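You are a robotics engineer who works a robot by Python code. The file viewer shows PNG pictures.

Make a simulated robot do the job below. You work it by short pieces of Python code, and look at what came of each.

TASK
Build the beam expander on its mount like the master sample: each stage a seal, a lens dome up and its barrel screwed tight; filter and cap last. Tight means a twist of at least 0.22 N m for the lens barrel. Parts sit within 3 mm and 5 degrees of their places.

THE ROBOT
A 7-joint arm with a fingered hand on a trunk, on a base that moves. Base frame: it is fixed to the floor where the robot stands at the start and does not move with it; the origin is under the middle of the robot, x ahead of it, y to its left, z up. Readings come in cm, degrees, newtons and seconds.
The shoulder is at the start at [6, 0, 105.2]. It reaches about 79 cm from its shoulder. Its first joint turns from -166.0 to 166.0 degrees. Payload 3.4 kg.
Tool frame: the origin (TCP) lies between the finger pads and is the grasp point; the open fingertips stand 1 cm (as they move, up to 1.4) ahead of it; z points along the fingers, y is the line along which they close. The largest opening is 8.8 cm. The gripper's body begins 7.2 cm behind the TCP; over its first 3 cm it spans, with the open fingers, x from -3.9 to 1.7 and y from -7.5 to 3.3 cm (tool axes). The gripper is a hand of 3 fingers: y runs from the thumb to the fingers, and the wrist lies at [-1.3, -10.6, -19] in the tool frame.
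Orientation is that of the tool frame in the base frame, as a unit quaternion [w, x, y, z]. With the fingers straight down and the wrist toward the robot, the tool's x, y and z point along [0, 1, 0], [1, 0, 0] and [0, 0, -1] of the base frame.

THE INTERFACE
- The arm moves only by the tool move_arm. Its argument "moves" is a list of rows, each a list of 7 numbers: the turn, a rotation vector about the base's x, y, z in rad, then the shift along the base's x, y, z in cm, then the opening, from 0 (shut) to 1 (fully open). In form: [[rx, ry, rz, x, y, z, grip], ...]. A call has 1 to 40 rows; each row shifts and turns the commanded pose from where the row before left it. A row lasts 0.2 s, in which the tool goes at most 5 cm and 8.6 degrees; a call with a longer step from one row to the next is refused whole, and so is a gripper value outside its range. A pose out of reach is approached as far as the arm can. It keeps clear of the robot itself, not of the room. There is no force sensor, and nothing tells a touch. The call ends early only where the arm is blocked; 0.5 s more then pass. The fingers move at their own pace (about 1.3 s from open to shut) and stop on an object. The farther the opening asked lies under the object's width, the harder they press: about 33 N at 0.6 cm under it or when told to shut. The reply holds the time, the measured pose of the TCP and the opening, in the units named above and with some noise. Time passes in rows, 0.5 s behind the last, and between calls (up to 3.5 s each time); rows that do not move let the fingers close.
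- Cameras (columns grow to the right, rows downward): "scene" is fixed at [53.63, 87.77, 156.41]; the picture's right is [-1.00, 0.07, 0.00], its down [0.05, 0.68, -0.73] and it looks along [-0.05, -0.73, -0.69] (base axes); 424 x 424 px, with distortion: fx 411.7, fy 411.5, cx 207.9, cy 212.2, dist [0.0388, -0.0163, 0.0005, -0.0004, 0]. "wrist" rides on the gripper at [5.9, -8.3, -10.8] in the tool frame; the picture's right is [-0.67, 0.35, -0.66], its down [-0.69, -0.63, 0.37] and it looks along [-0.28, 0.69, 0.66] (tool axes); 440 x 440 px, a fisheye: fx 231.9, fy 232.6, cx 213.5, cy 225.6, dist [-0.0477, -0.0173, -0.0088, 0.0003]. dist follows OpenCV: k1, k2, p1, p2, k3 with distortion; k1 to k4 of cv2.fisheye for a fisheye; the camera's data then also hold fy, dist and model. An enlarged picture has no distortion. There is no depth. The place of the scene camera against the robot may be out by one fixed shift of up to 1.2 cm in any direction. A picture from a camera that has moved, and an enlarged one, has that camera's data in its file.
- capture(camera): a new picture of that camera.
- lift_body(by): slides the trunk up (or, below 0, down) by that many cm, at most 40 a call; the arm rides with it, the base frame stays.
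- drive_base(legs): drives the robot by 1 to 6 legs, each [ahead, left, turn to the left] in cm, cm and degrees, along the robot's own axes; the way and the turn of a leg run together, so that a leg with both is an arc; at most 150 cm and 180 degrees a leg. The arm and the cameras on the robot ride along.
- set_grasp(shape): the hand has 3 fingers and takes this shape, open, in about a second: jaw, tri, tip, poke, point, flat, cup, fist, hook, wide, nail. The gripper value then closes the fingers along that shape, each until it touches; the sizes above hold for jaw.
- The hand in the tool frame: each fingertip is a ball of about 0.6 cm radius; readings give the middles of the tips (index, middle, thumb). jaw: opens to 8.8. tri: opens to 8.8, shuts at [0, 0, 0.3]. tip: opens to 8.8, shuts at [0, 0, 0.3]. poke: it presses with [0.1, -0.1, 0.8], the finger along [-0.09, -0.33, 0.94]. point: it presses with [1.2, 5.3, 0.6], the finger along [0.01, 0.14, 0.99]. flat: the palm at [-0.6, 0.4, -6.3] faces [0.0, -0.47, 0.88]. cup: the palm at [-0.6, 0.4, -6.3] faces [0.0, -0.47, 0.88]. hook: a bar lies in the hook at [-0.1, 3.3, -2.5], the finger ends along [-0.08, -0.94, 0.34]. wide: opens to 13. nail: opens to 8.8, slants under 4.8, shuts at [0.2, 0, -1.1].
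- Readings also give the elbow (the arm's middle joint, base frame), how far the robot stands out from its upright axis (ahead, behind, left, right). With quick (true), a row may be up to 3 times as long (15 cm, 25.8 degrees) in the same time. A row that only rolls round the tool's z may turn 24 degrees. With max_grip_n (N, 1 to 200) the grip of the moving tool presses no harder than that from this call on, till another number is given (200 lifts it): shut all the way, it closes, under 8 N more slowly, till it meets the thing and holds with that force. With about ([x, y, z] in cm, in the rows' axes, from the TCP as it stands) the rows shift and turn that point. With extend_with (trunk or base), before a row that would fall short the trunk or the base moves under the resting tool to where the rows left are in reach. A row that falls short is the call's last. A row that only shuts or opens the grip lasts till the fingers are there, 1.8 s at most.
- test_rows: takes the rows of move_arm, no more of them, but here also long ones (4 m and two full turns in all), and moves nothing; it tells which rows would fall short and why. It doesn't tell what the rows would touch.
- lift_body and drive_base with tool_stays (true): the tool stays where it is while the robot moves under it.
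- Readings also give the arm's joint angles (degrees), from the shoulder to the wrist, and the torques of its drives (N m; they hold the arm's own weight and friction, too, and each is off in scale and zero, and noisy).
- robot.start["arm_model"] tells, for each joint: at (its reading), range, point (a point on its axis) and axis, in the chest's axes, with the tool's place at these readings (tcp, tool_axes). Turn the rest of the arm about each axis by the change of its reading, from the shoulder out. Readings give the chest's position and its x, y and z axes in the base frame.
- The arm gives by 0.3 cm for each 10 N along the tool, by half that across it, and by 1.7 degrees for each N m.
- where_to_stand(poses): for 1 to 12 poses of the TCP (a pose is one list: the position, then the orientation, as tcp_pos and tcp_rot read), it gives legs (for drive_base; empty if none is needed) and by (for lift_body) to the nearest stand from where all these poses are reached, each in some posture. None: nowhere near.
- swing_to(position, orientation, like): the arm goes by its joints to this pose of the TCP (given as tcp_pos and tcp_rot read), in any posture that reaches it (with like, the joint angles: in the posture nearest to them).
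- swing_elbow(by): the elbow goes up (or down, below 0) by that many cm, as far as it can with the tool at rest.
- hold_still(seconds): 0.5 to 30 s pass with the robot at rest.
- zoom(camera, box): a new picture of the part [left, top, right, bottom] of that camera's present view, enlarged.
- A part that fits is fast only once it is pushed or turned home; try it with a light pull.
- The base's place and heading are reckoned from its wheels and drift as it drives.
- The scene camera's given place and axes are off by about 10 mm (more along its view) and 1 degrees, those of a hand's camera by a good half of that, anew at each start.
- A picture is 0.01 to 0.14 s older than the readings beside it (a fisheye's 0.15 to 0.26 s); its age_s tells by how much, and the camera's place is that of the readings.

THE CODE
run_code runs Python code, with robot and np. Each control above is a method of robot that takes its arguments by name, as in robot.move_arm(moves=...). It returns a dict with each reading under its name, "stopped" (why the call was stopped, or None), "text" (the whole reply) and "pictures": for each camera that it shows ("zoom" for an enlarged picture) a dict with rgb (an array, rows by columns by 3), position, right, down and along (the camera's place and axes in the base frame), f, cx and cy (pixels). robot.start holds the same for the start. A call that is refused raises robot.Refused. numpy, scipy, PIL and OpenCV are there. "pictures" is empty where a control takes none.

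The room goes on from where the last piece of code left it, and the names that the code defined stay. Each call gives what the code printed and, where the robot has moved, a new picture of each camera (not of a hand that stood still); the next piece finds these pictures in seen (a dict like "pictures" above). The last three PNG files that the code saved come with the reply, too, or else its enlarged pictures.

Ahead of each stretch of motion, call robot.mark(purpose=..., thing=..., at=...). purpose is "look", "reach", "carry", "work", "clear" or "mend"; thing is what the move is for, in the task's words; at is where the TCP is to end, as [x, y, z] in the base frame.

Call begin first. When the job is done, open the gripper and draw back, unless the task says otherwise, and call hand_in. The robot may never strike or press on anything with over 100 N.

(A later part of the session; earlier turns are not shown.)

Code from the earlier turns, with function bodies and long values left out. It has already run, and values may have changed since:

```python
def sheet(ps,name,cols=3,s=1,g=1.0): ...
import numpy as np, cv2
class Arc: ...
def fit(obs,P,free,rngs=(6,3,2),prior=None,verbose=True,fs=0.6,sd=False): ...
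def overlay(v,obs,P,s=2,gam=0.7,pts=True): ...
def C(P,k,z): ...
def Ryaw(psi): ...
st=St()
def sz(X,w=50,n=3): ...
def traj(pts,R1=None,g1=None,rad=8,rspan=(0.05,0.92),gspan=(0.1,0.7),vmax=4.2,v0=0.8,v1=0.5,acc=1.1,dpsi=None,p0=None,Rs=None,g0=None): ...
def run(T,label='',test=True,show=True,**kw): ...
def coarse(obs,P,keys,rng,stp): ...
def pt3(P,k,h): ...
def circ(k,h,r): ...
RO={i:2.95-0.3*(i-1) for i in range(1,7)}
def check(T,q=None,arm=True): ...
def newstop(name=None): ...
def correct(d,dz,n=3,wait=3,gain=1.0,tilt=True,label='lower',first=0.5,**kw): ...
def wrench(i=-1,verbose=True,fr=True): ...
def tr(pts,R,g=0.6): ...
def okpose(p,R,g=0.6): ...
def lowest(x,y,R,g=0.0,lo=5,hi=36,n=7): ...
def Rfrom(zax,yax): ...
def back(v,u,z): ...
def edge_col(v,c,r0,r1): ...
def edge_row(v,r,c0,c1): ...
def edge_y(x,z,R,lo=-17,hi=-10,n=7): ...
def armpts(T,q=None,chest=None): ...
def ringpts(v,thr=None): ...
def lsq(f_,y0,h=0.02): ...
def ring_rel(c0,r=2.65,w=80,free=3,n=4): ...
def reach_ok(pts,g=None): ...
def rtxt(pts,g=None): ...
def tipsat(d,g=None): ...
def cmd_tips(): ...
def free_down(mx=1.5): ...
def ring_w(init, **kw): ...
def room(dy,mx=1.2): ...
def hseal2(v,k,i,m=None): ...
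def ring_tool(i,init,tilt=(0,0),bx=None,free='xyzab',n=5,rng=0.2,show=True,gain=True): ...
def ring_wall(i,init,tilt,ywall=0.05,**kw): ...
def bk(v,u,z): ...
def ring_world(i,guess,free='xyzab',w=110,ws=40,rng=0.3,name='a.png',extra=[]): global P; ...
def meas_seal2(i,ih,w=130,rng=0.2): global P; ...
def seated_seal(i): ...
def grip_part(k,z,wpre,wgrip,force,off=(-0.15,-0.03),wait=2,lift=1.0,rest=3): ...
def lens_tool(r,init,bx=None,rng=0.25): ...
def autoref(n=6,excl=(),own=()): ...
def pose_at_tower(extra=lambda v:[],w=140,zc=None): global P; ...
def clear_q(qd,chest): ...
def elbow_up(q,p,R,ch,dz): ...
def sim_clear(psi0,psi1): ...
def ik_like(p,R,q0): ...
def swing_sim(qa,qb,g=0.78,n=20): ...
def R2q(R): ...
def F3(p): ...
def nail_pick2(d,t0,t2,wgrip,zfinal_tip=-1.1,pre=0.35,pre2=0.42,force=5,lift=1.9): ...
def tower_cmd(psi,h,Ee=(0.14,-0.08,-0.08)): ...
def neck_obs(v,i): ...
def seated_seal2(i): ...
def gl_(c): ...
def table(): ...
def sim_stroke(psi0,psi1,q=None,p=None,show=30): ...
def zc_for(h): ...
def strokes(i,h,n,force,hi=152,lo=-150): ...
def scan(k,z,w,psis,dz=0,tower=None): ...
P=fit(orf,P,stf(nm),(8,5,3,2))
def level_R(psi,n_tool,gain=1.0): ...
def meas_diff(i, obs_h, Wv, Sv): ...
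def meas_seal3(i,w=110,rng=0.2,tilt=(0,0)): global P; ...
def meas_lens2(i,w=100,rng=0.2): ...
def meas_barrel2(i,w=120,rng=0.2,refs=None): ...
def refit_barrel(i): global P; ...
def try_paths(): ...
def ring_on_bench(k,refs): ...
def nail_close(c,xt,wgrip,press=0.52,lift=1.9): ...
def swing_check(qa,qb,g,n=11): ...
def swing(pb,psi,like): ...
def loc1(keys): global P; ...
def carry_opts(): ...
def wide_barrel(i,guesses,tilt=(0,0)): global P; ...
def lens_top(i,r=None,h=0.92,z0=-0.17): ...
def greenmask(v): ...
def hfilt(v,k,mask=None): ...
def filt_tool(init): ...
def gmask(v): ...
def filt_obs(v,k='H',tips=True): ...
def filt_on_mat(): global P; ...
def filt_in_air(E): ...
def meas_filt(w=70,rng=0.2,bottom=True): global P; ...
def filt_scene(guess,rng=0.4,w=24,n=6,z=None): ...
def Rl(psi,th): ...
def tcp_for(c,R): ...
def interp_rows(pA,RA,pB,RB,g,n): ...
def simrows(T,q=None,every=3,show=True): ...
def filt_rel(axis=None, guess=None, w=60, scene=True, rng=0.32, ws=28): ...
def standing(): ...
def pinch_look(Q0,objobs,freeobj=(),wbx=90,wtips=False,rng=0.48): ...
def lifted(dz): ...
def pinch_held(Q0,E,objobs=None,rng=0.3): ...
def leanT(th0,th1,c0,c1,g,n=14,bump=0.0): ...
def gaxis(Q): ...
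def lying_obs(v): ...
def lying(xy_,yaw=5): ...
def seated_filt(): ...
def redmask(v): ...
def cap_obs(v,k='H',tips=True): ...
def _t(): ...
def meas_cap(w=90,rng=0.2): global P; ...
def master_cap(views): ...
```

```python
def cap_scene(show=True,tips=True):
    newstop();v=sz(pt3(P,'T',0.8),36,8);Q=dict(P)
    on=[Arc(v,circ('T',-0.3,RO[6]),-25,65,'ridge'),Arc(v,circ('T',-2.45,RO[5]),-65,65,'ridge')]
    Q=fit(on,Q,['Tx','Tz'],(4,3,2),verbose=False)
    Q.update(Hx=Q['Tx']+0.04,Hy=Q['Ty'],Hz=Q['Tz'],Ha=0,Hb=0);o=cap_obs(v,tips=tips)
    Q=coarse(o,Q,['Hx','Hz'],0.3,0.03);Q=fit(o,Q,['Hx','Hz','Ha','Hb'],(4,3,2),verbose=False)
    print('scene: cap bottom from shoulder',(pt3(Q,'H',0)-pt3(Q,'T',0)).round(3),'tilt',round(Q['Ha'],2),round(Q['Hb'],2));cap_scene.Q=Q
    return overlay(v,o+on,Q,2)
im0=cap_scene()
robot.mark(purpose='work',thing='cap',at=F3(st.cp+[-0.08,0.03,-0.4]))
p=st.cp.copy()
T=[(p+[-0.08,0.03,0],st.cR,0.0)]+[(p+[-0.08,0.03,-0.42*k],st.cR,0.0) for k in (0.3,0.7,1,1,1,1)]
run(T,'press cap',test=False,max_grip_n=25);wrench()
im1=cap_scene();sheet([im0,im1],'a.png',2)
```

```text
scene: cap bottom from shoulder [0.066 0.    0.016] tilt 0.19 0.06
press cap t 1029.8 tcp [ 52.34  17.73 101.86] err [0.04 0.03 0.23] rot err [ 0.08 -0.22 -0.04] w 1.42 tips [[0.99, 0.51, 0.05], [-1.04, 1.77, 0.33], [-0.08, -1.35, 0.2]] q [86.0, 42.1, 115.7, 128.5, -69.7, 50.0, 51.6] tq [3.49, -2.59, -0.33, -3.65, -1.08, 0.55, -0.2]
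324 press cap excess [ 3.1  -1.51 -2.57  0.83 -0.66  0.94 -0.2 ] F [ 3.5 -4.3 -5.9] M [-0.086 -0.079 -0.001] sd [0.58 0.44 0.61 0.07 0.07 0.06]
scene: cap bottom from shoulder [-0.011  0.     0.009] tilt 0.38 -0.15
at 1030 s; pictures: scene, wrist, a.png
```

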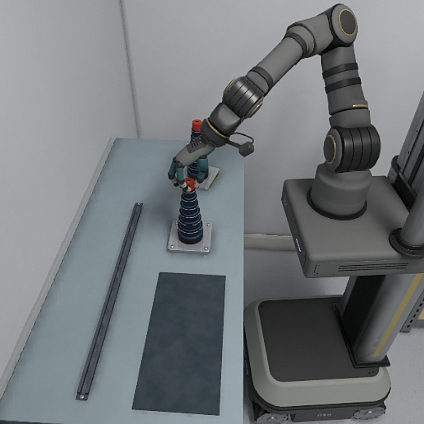

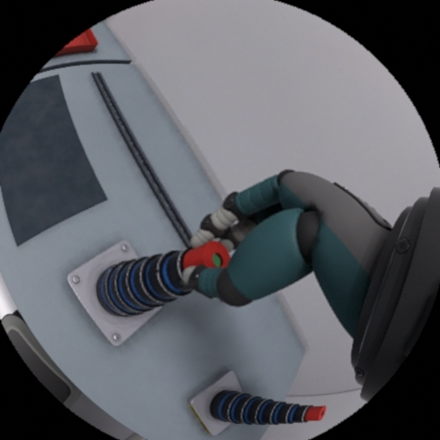

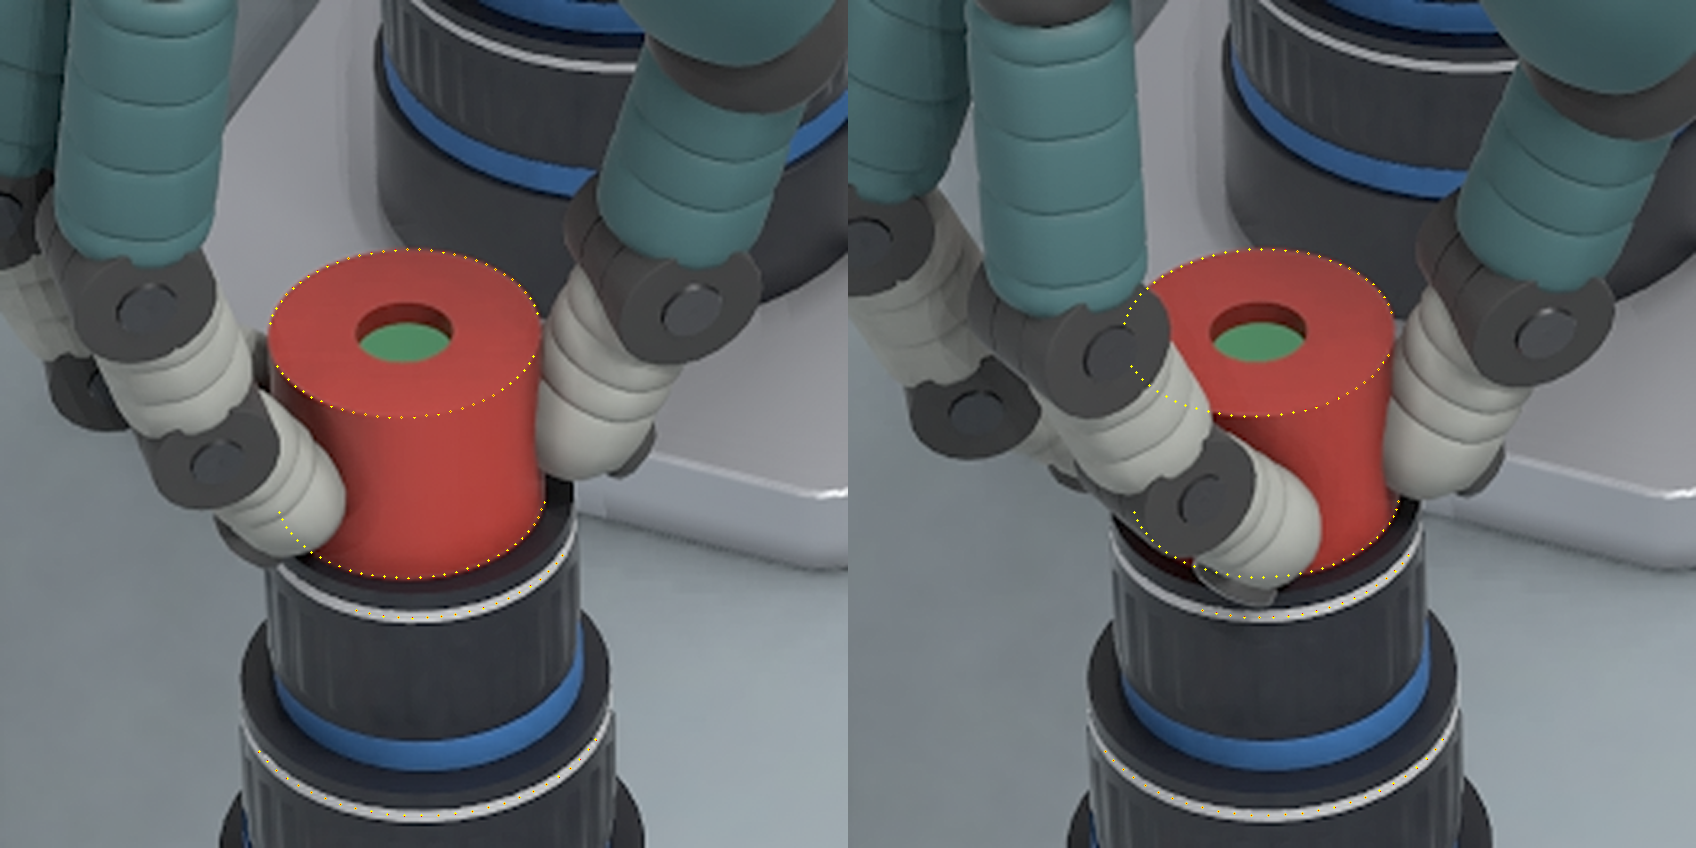

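```python
p=st.cp.copy();R10=Ryaw(10)
robot.mark(purpose='clear',thing='cap',at=F3([52.37,17.56,104.35]))
run([(p+[0,0,0.3],st.cR,0.0),(p+[0,0,0.3],st.cR,4.2/8.8)],'open',test=False,max_grip_n=20);st.held=0
up=np.array([52.37,17.56,104.35])
T=traj([up],R10,vmax=1.2,v0=0.4,v1=0.3,acc=0.4)
run(T+[(up,R10,0.02)],'up, close',test=False,max_grip_n=15)
im0=cap_scene(tips=False);sheet([im0],'a.png',1)
```

```text
open t 1031.5 tcp [ 52.45  17.52 101.95] err [ 0.15 -0.18  0.02] rot err [ 0.21  0.12 -0.05] w 4.34 tips [[0.45, 2.77, 0.3], [-1.01, 2.74, 0.26], [-0.03, -2.79, 0.21]] q [86.0, 42.3, 115.7, 128.2, -69.5, 50.2, 51.2] tq [0.25, -2.12, 1.9, -4.67, -0.37, -0.29, 0.01]
up, close t 1035.3 tcp [ 52.45  17.46 104.41] err [ 0.08 -0.1   0.06] rot err [-0.24 -0.1  -0.02] w 0.25 tips [[0.5, 0.58, 0.29], [-0.91, 0.66, 0.28], [0.06, -0.7, 0.22]] q [85.7, 44.5, 117.9, 124.2, -65.1, 54.5, 46.8] tq [0.41, -2.21, 1.92, -4.67, -0.34, -0.34, 0.0]
scene: cap bottom from shoulder [-0.     0.    -0.022] tilt 0.04 -0.49
at 1035 s; pictures: scene, wrist, a.png
```

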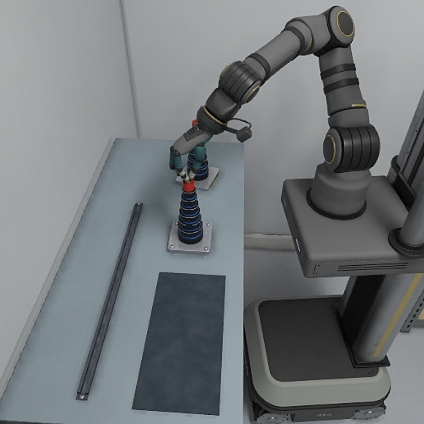

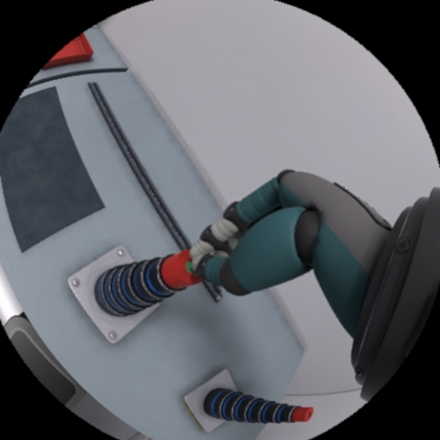

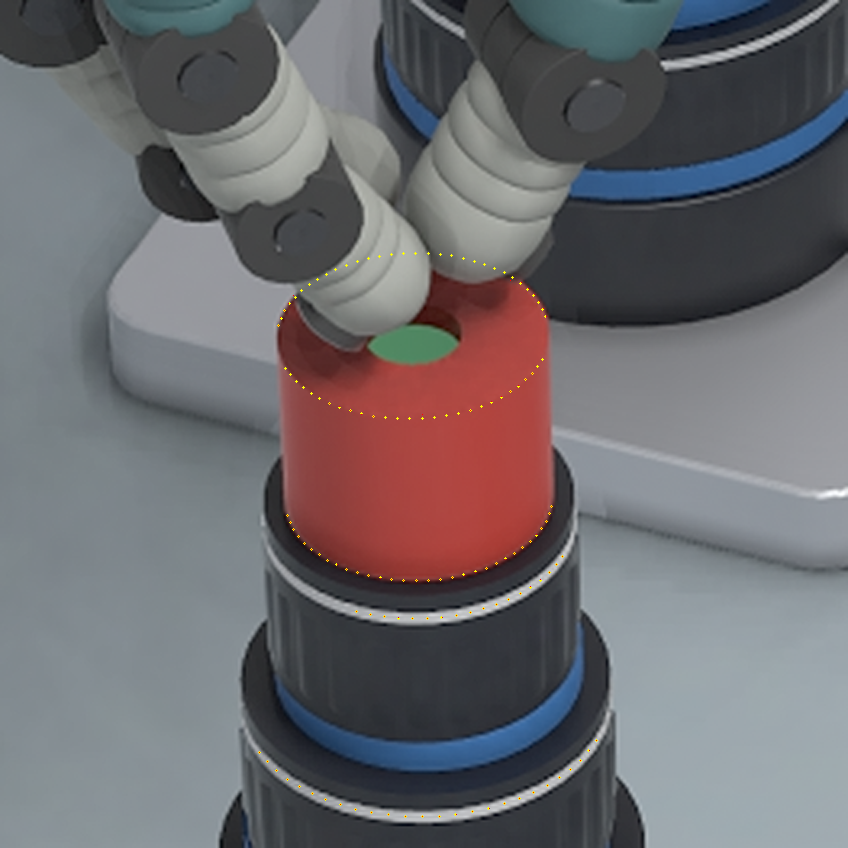

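```python
p=st.cp.copy();tg=np.array([52.37,17.64,102.95])
robot.mark(purpose='work',thing='cap',at=F3(tg))
T=[(p+(tg-p)*np.array([min(1,3*k),min(1,3*k),k]),st.cR,st.g) for k in (0.2,0.42,0.62,0.8,0.93,1,1,1)]
run(T,'press cap',test=False);wrench()
sheet([cap_scene(tips=False)],'a.png',1)
```

```text
press cap t 1037.0 tcp [ 52.51  17.55 103.72] err [ 0.14 -0.09  0.77] rot err [-0.05 -0.41 -0.02] w 0.24 tips [[0.5, 0.58, 0.29], [-0.96, 0.76, 0.24], [-0.04, -0.85, 0.22]] q [85.5, 44.1, 116.9, 125.0, -65.9, 53.0, 47.8] tq [-0.35, -2.68, -1.52, 2.88, 1.01, 1.06, -0.22]
327 press cap excess [-0.7  -1.38 -3.99  6.35  1.3   1.54 -0.21] F [ -3.2   0.6 -16.5] M [-0.076 -0.011  0.054] sd [0.55 0.43 0.57 0.07 0.07 0.06]
scene: cap bottom from shoulder [-0.007  0.     0.012] tilt 0.58 1.95
at 1037 s; pictures: scene, wrist, a.png
```

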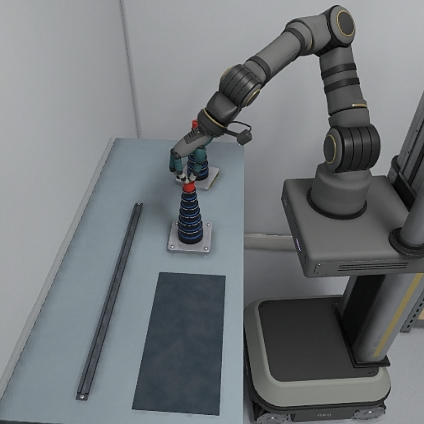

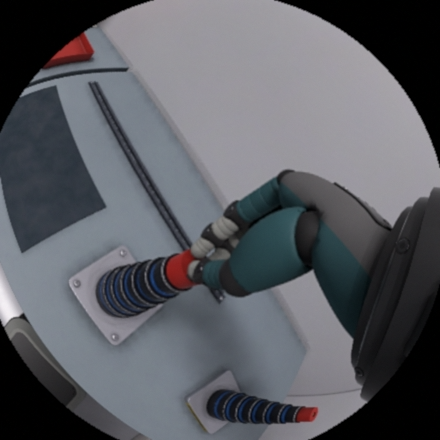

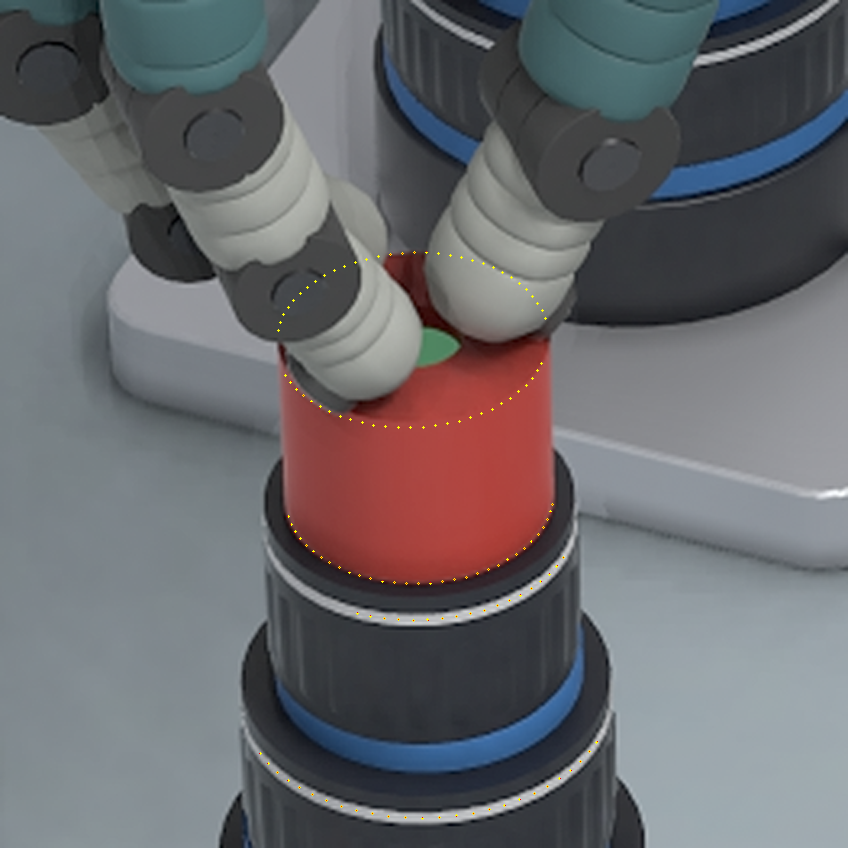

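```python
tg=np.array([42.5,19.0,113.0]);p=st.cp.copy()
T=traj([p+[0,0,6.5],tg],Ryaw(10),g1=0.85,gspan=(0.3,0.3001),rad=5,vmax=3.5,v0=0.7,v1=0.5,acc=0.9)
print(check(T));simrows(T,every=3)
robot.mark(purpose='clear',thing='cap',at=F3(tg))
r=run(T+[T[-1]]*2,'draw back',max_grip_n=20)
im1=cap_scene(tips=False)
def _t():
    a=sz(C(P,'M',94),76,4);b_=sz(C(P,'Q',94),76,4)
    sheet([overlay(a,[],P,2),overlay(b_,[],P,2)],'b.png',2)
    v=sz(C(P,'Q',101.5),30,8);Q=dict(P);Q.update(Ux=P['Qx'],Uy=P['Qy'],Uz=101.3,Ua=0,Ub=0)
    on=[Arc(v,circ('U',-0.3,RO[6]),-60,60,'ridge'),Arc(v,circ('U',-2.5,RO[5]),-60,60,'ridge')]
    Q=coarse(on,Q,['Ux','Uz'],0.4,0.04);Q=fit(on,Q,['Ux','Uz'],(4,3,2),verbose=False)
    Q.update(Hx=Q['Ux'],Hy=Q['Uy'],Hz=Q['Uz'],Ha=0,Hb=0);o=cap_obs(v,tips=False)
    Q=coarse(o,Q,['Hx','Hz'],0.2,0.04);Q=fit(o,Q,['Hx','Hz','Ha','Hb'],(4,3,2),verbose=False)
    print('master: shoulder',pt3(Q,'U',0).round(3),'cap bottom from shoulder',(pt3(Q,'H',0)-pt3(Q,'U',0)).round(3),'tilt',round(Q['Ha'],2),round(Q['Hb'],2))
    sheet([im1,overlay(v,o+on,Q,2)],'a.png',2)
_t()
```

```text
({'master': 21.1, 'tower': 6.6, 'wall': 23.2, 'reach': 34.7, 'j6': 53.6, 'elz': 123.4}, {'master': (0, 11), 'wall': (2, 6), 'tower': (3, 1)}, array([ 94.,  52., 147., 125., -54.,  76.,  50.]))
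0 [ 52.4  17.6 103.9] [ 85.  44. 117. 125. -65.  54.  48.] 0.0 el [ 19.  -7. 125.] hand over mat 19.7
3 [ 49.5  18.  110.2] [ 89.  46. 130. 120. -59.  66.  45.] 0.0 el [ 18.  -7. 125.] hand over mat 26.0
6 [ 43.3  18.9 112.7] [ 94.  51. 145. 125. -54.  75.  49.] 0.0 el [ 16.  -9. 124.] hand over mat 28.5
7 [ 42.5  19.  113. ] [ 94.  52. 147. 125. -54.  76.  50.] 0.0 el [ 15.  -9. 123.] hand over mat 28.8
draw back t 1039.6 tcp [ 42.57  18.98 113.08] err [ 0.07 -0.02  0.08] rot err [-0.16 -0.01 -0.02] w 7.57 tips [[0.49, 4.37, 0.42], [-0.9, 4.34, 0.28], [-0.06, -4.45, 0.32]] q [94.4, 52.0, 146.9, 125.2, -53.8, 76.0, 49.4] tq [0.08, -2.24, 0.98, -5.08, -0.42, -0.43, 0.04]
scene: cap bottom from shoulder [-0.001  0.     0.003] tilt 0.05 0.08
master: shoulder [ 49.652  -6.984 101.276] cap bottom from shoulder [ 0.002  0.    -0.002] tilt 0.02 0.08
at 1040 s; pictures: scene, wrist, b.png, a.png
```

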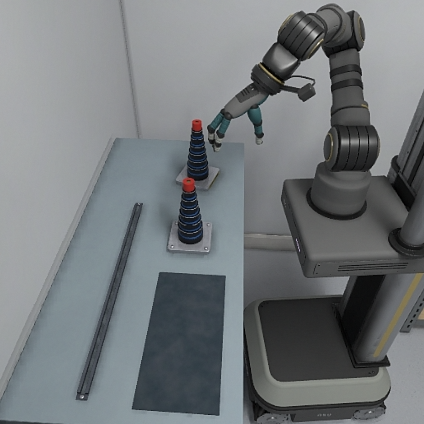

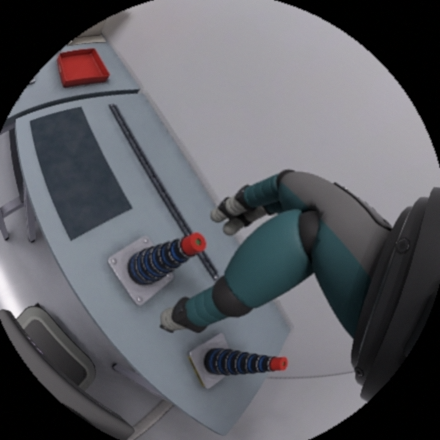

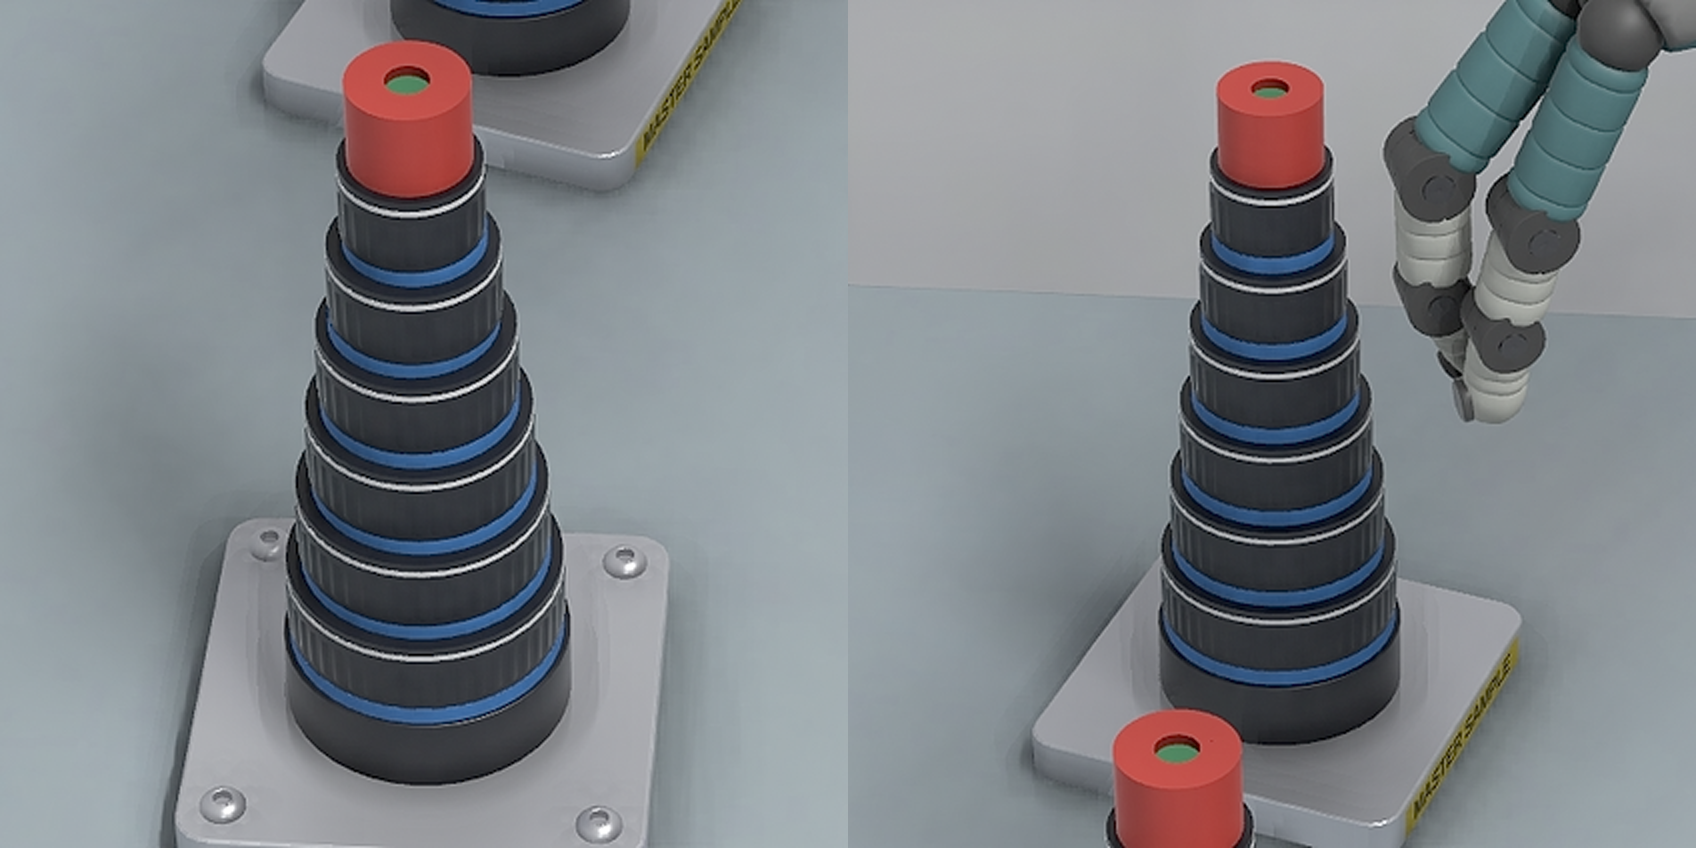

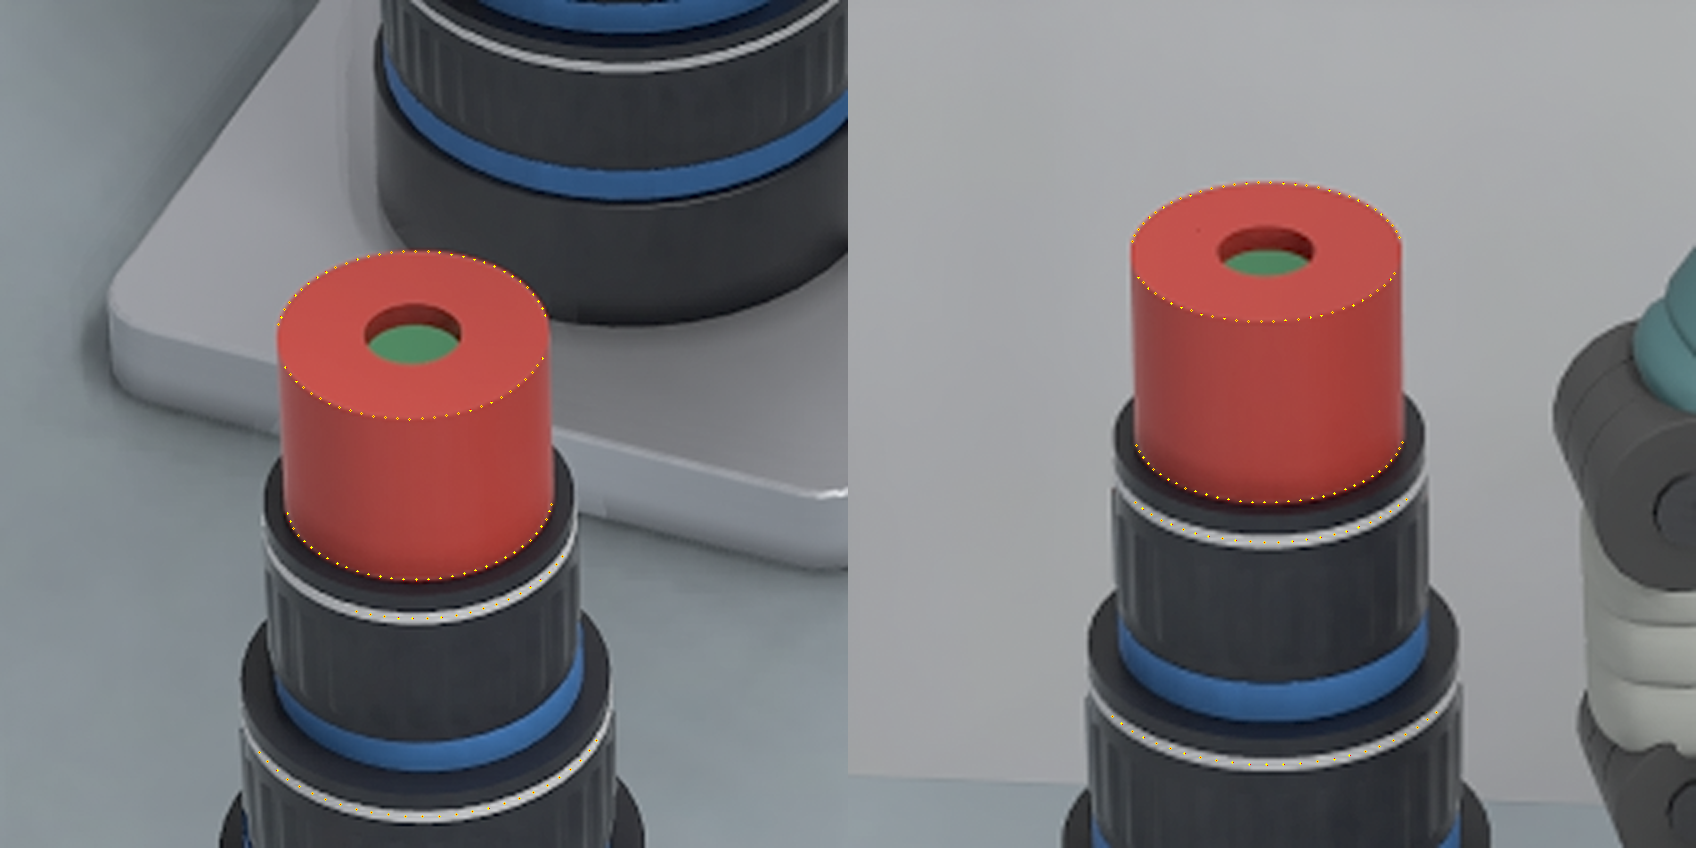

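```python
def _t():
    newstop();out={}
    for k,pitch in (('M',2.156),('Q',2.2)):
        v=sz(C(P,k,94),76,10);Q=dict(P);Q.update(Ux=P[k+'x'],Uy=P[k+'y'],Ua=0,Ub=0);res=[]
        # the mount's own foot as the zero of each tower
        Q['Uz']=P['zt']+P['hp'];o=[Arc(v,circ('U',0,P['M0r']),-60,-15 if k=='Q' else 60,1)]+([Arc(v,circ('U',0,P['M0r']),15,60,1)] if k=='Q' else [])
        Qz=fit(o,Q,['Uz'],(4,3,2),verbose=False);z0=Qz['Uz']
        for i in range(1,7):
            Q['Uz']=P['zt']+P['hmb']+pitch*i;Q['Ux']=P[k+'x']
            o=[Arc(v,circ('U',-0.3,RO[i]),-65,65,'ridge')]
            Q=fit(o,Q,['Ux','Uz'],(4,3,2),verbose=False);res.append((Q['Ux']-P[k+'x'],Q['Uz']))
        out[k]=np.array(res);print(k,'foot',round(z0,3),'x off',out[k][:,0].round(3),'shoulder z',out[k][:,1].round(3),'steps',np.diff(out[k][:,1]).round(3))
    print('ours - master',(out['M'][:,1]-out['Q'][:,1]).round(3))
_t()
```

```text
M foot 86.242 x off [0.004 0.005 0.007 0.008 0.012 0.012] shoulder z [ 90.24   92.389  94.537  96.686  98.835 100.987] steps [2.149 2.148 2.149 2.149 2.153]
Q foot 86.228 x off [0.001 0.002 0.002 0.005 0.006 0.007] shoulder z [ 90.272  92.474  94.674  96.876  99.078 101.28 ] steps [2.201 2.201 2.202 2.202 2.202]
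ours - master [-0.032 -0.085 -0.137 -0.19  -0.243 -0.292]
at 1040 s; pictures: 4744_zoom.png, 4745_zoom.png, 4746_zoom.png
```

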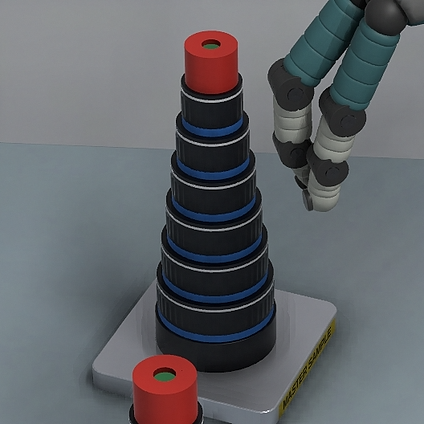

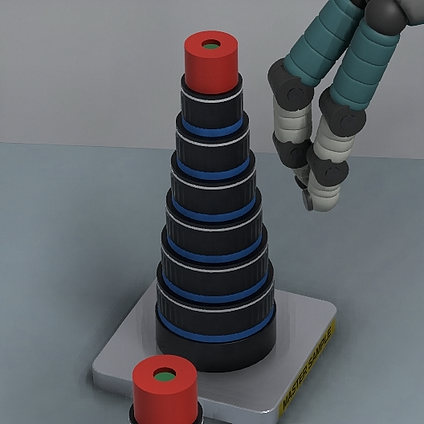

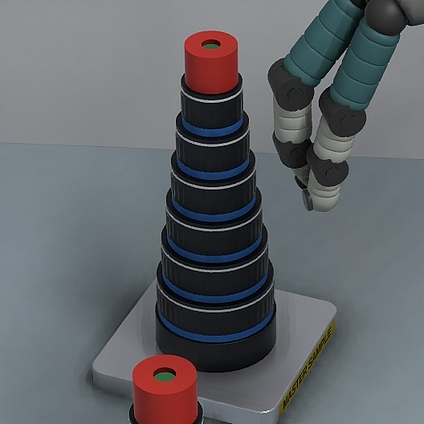

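Request:
hand_in()

```text
Handed in.
```

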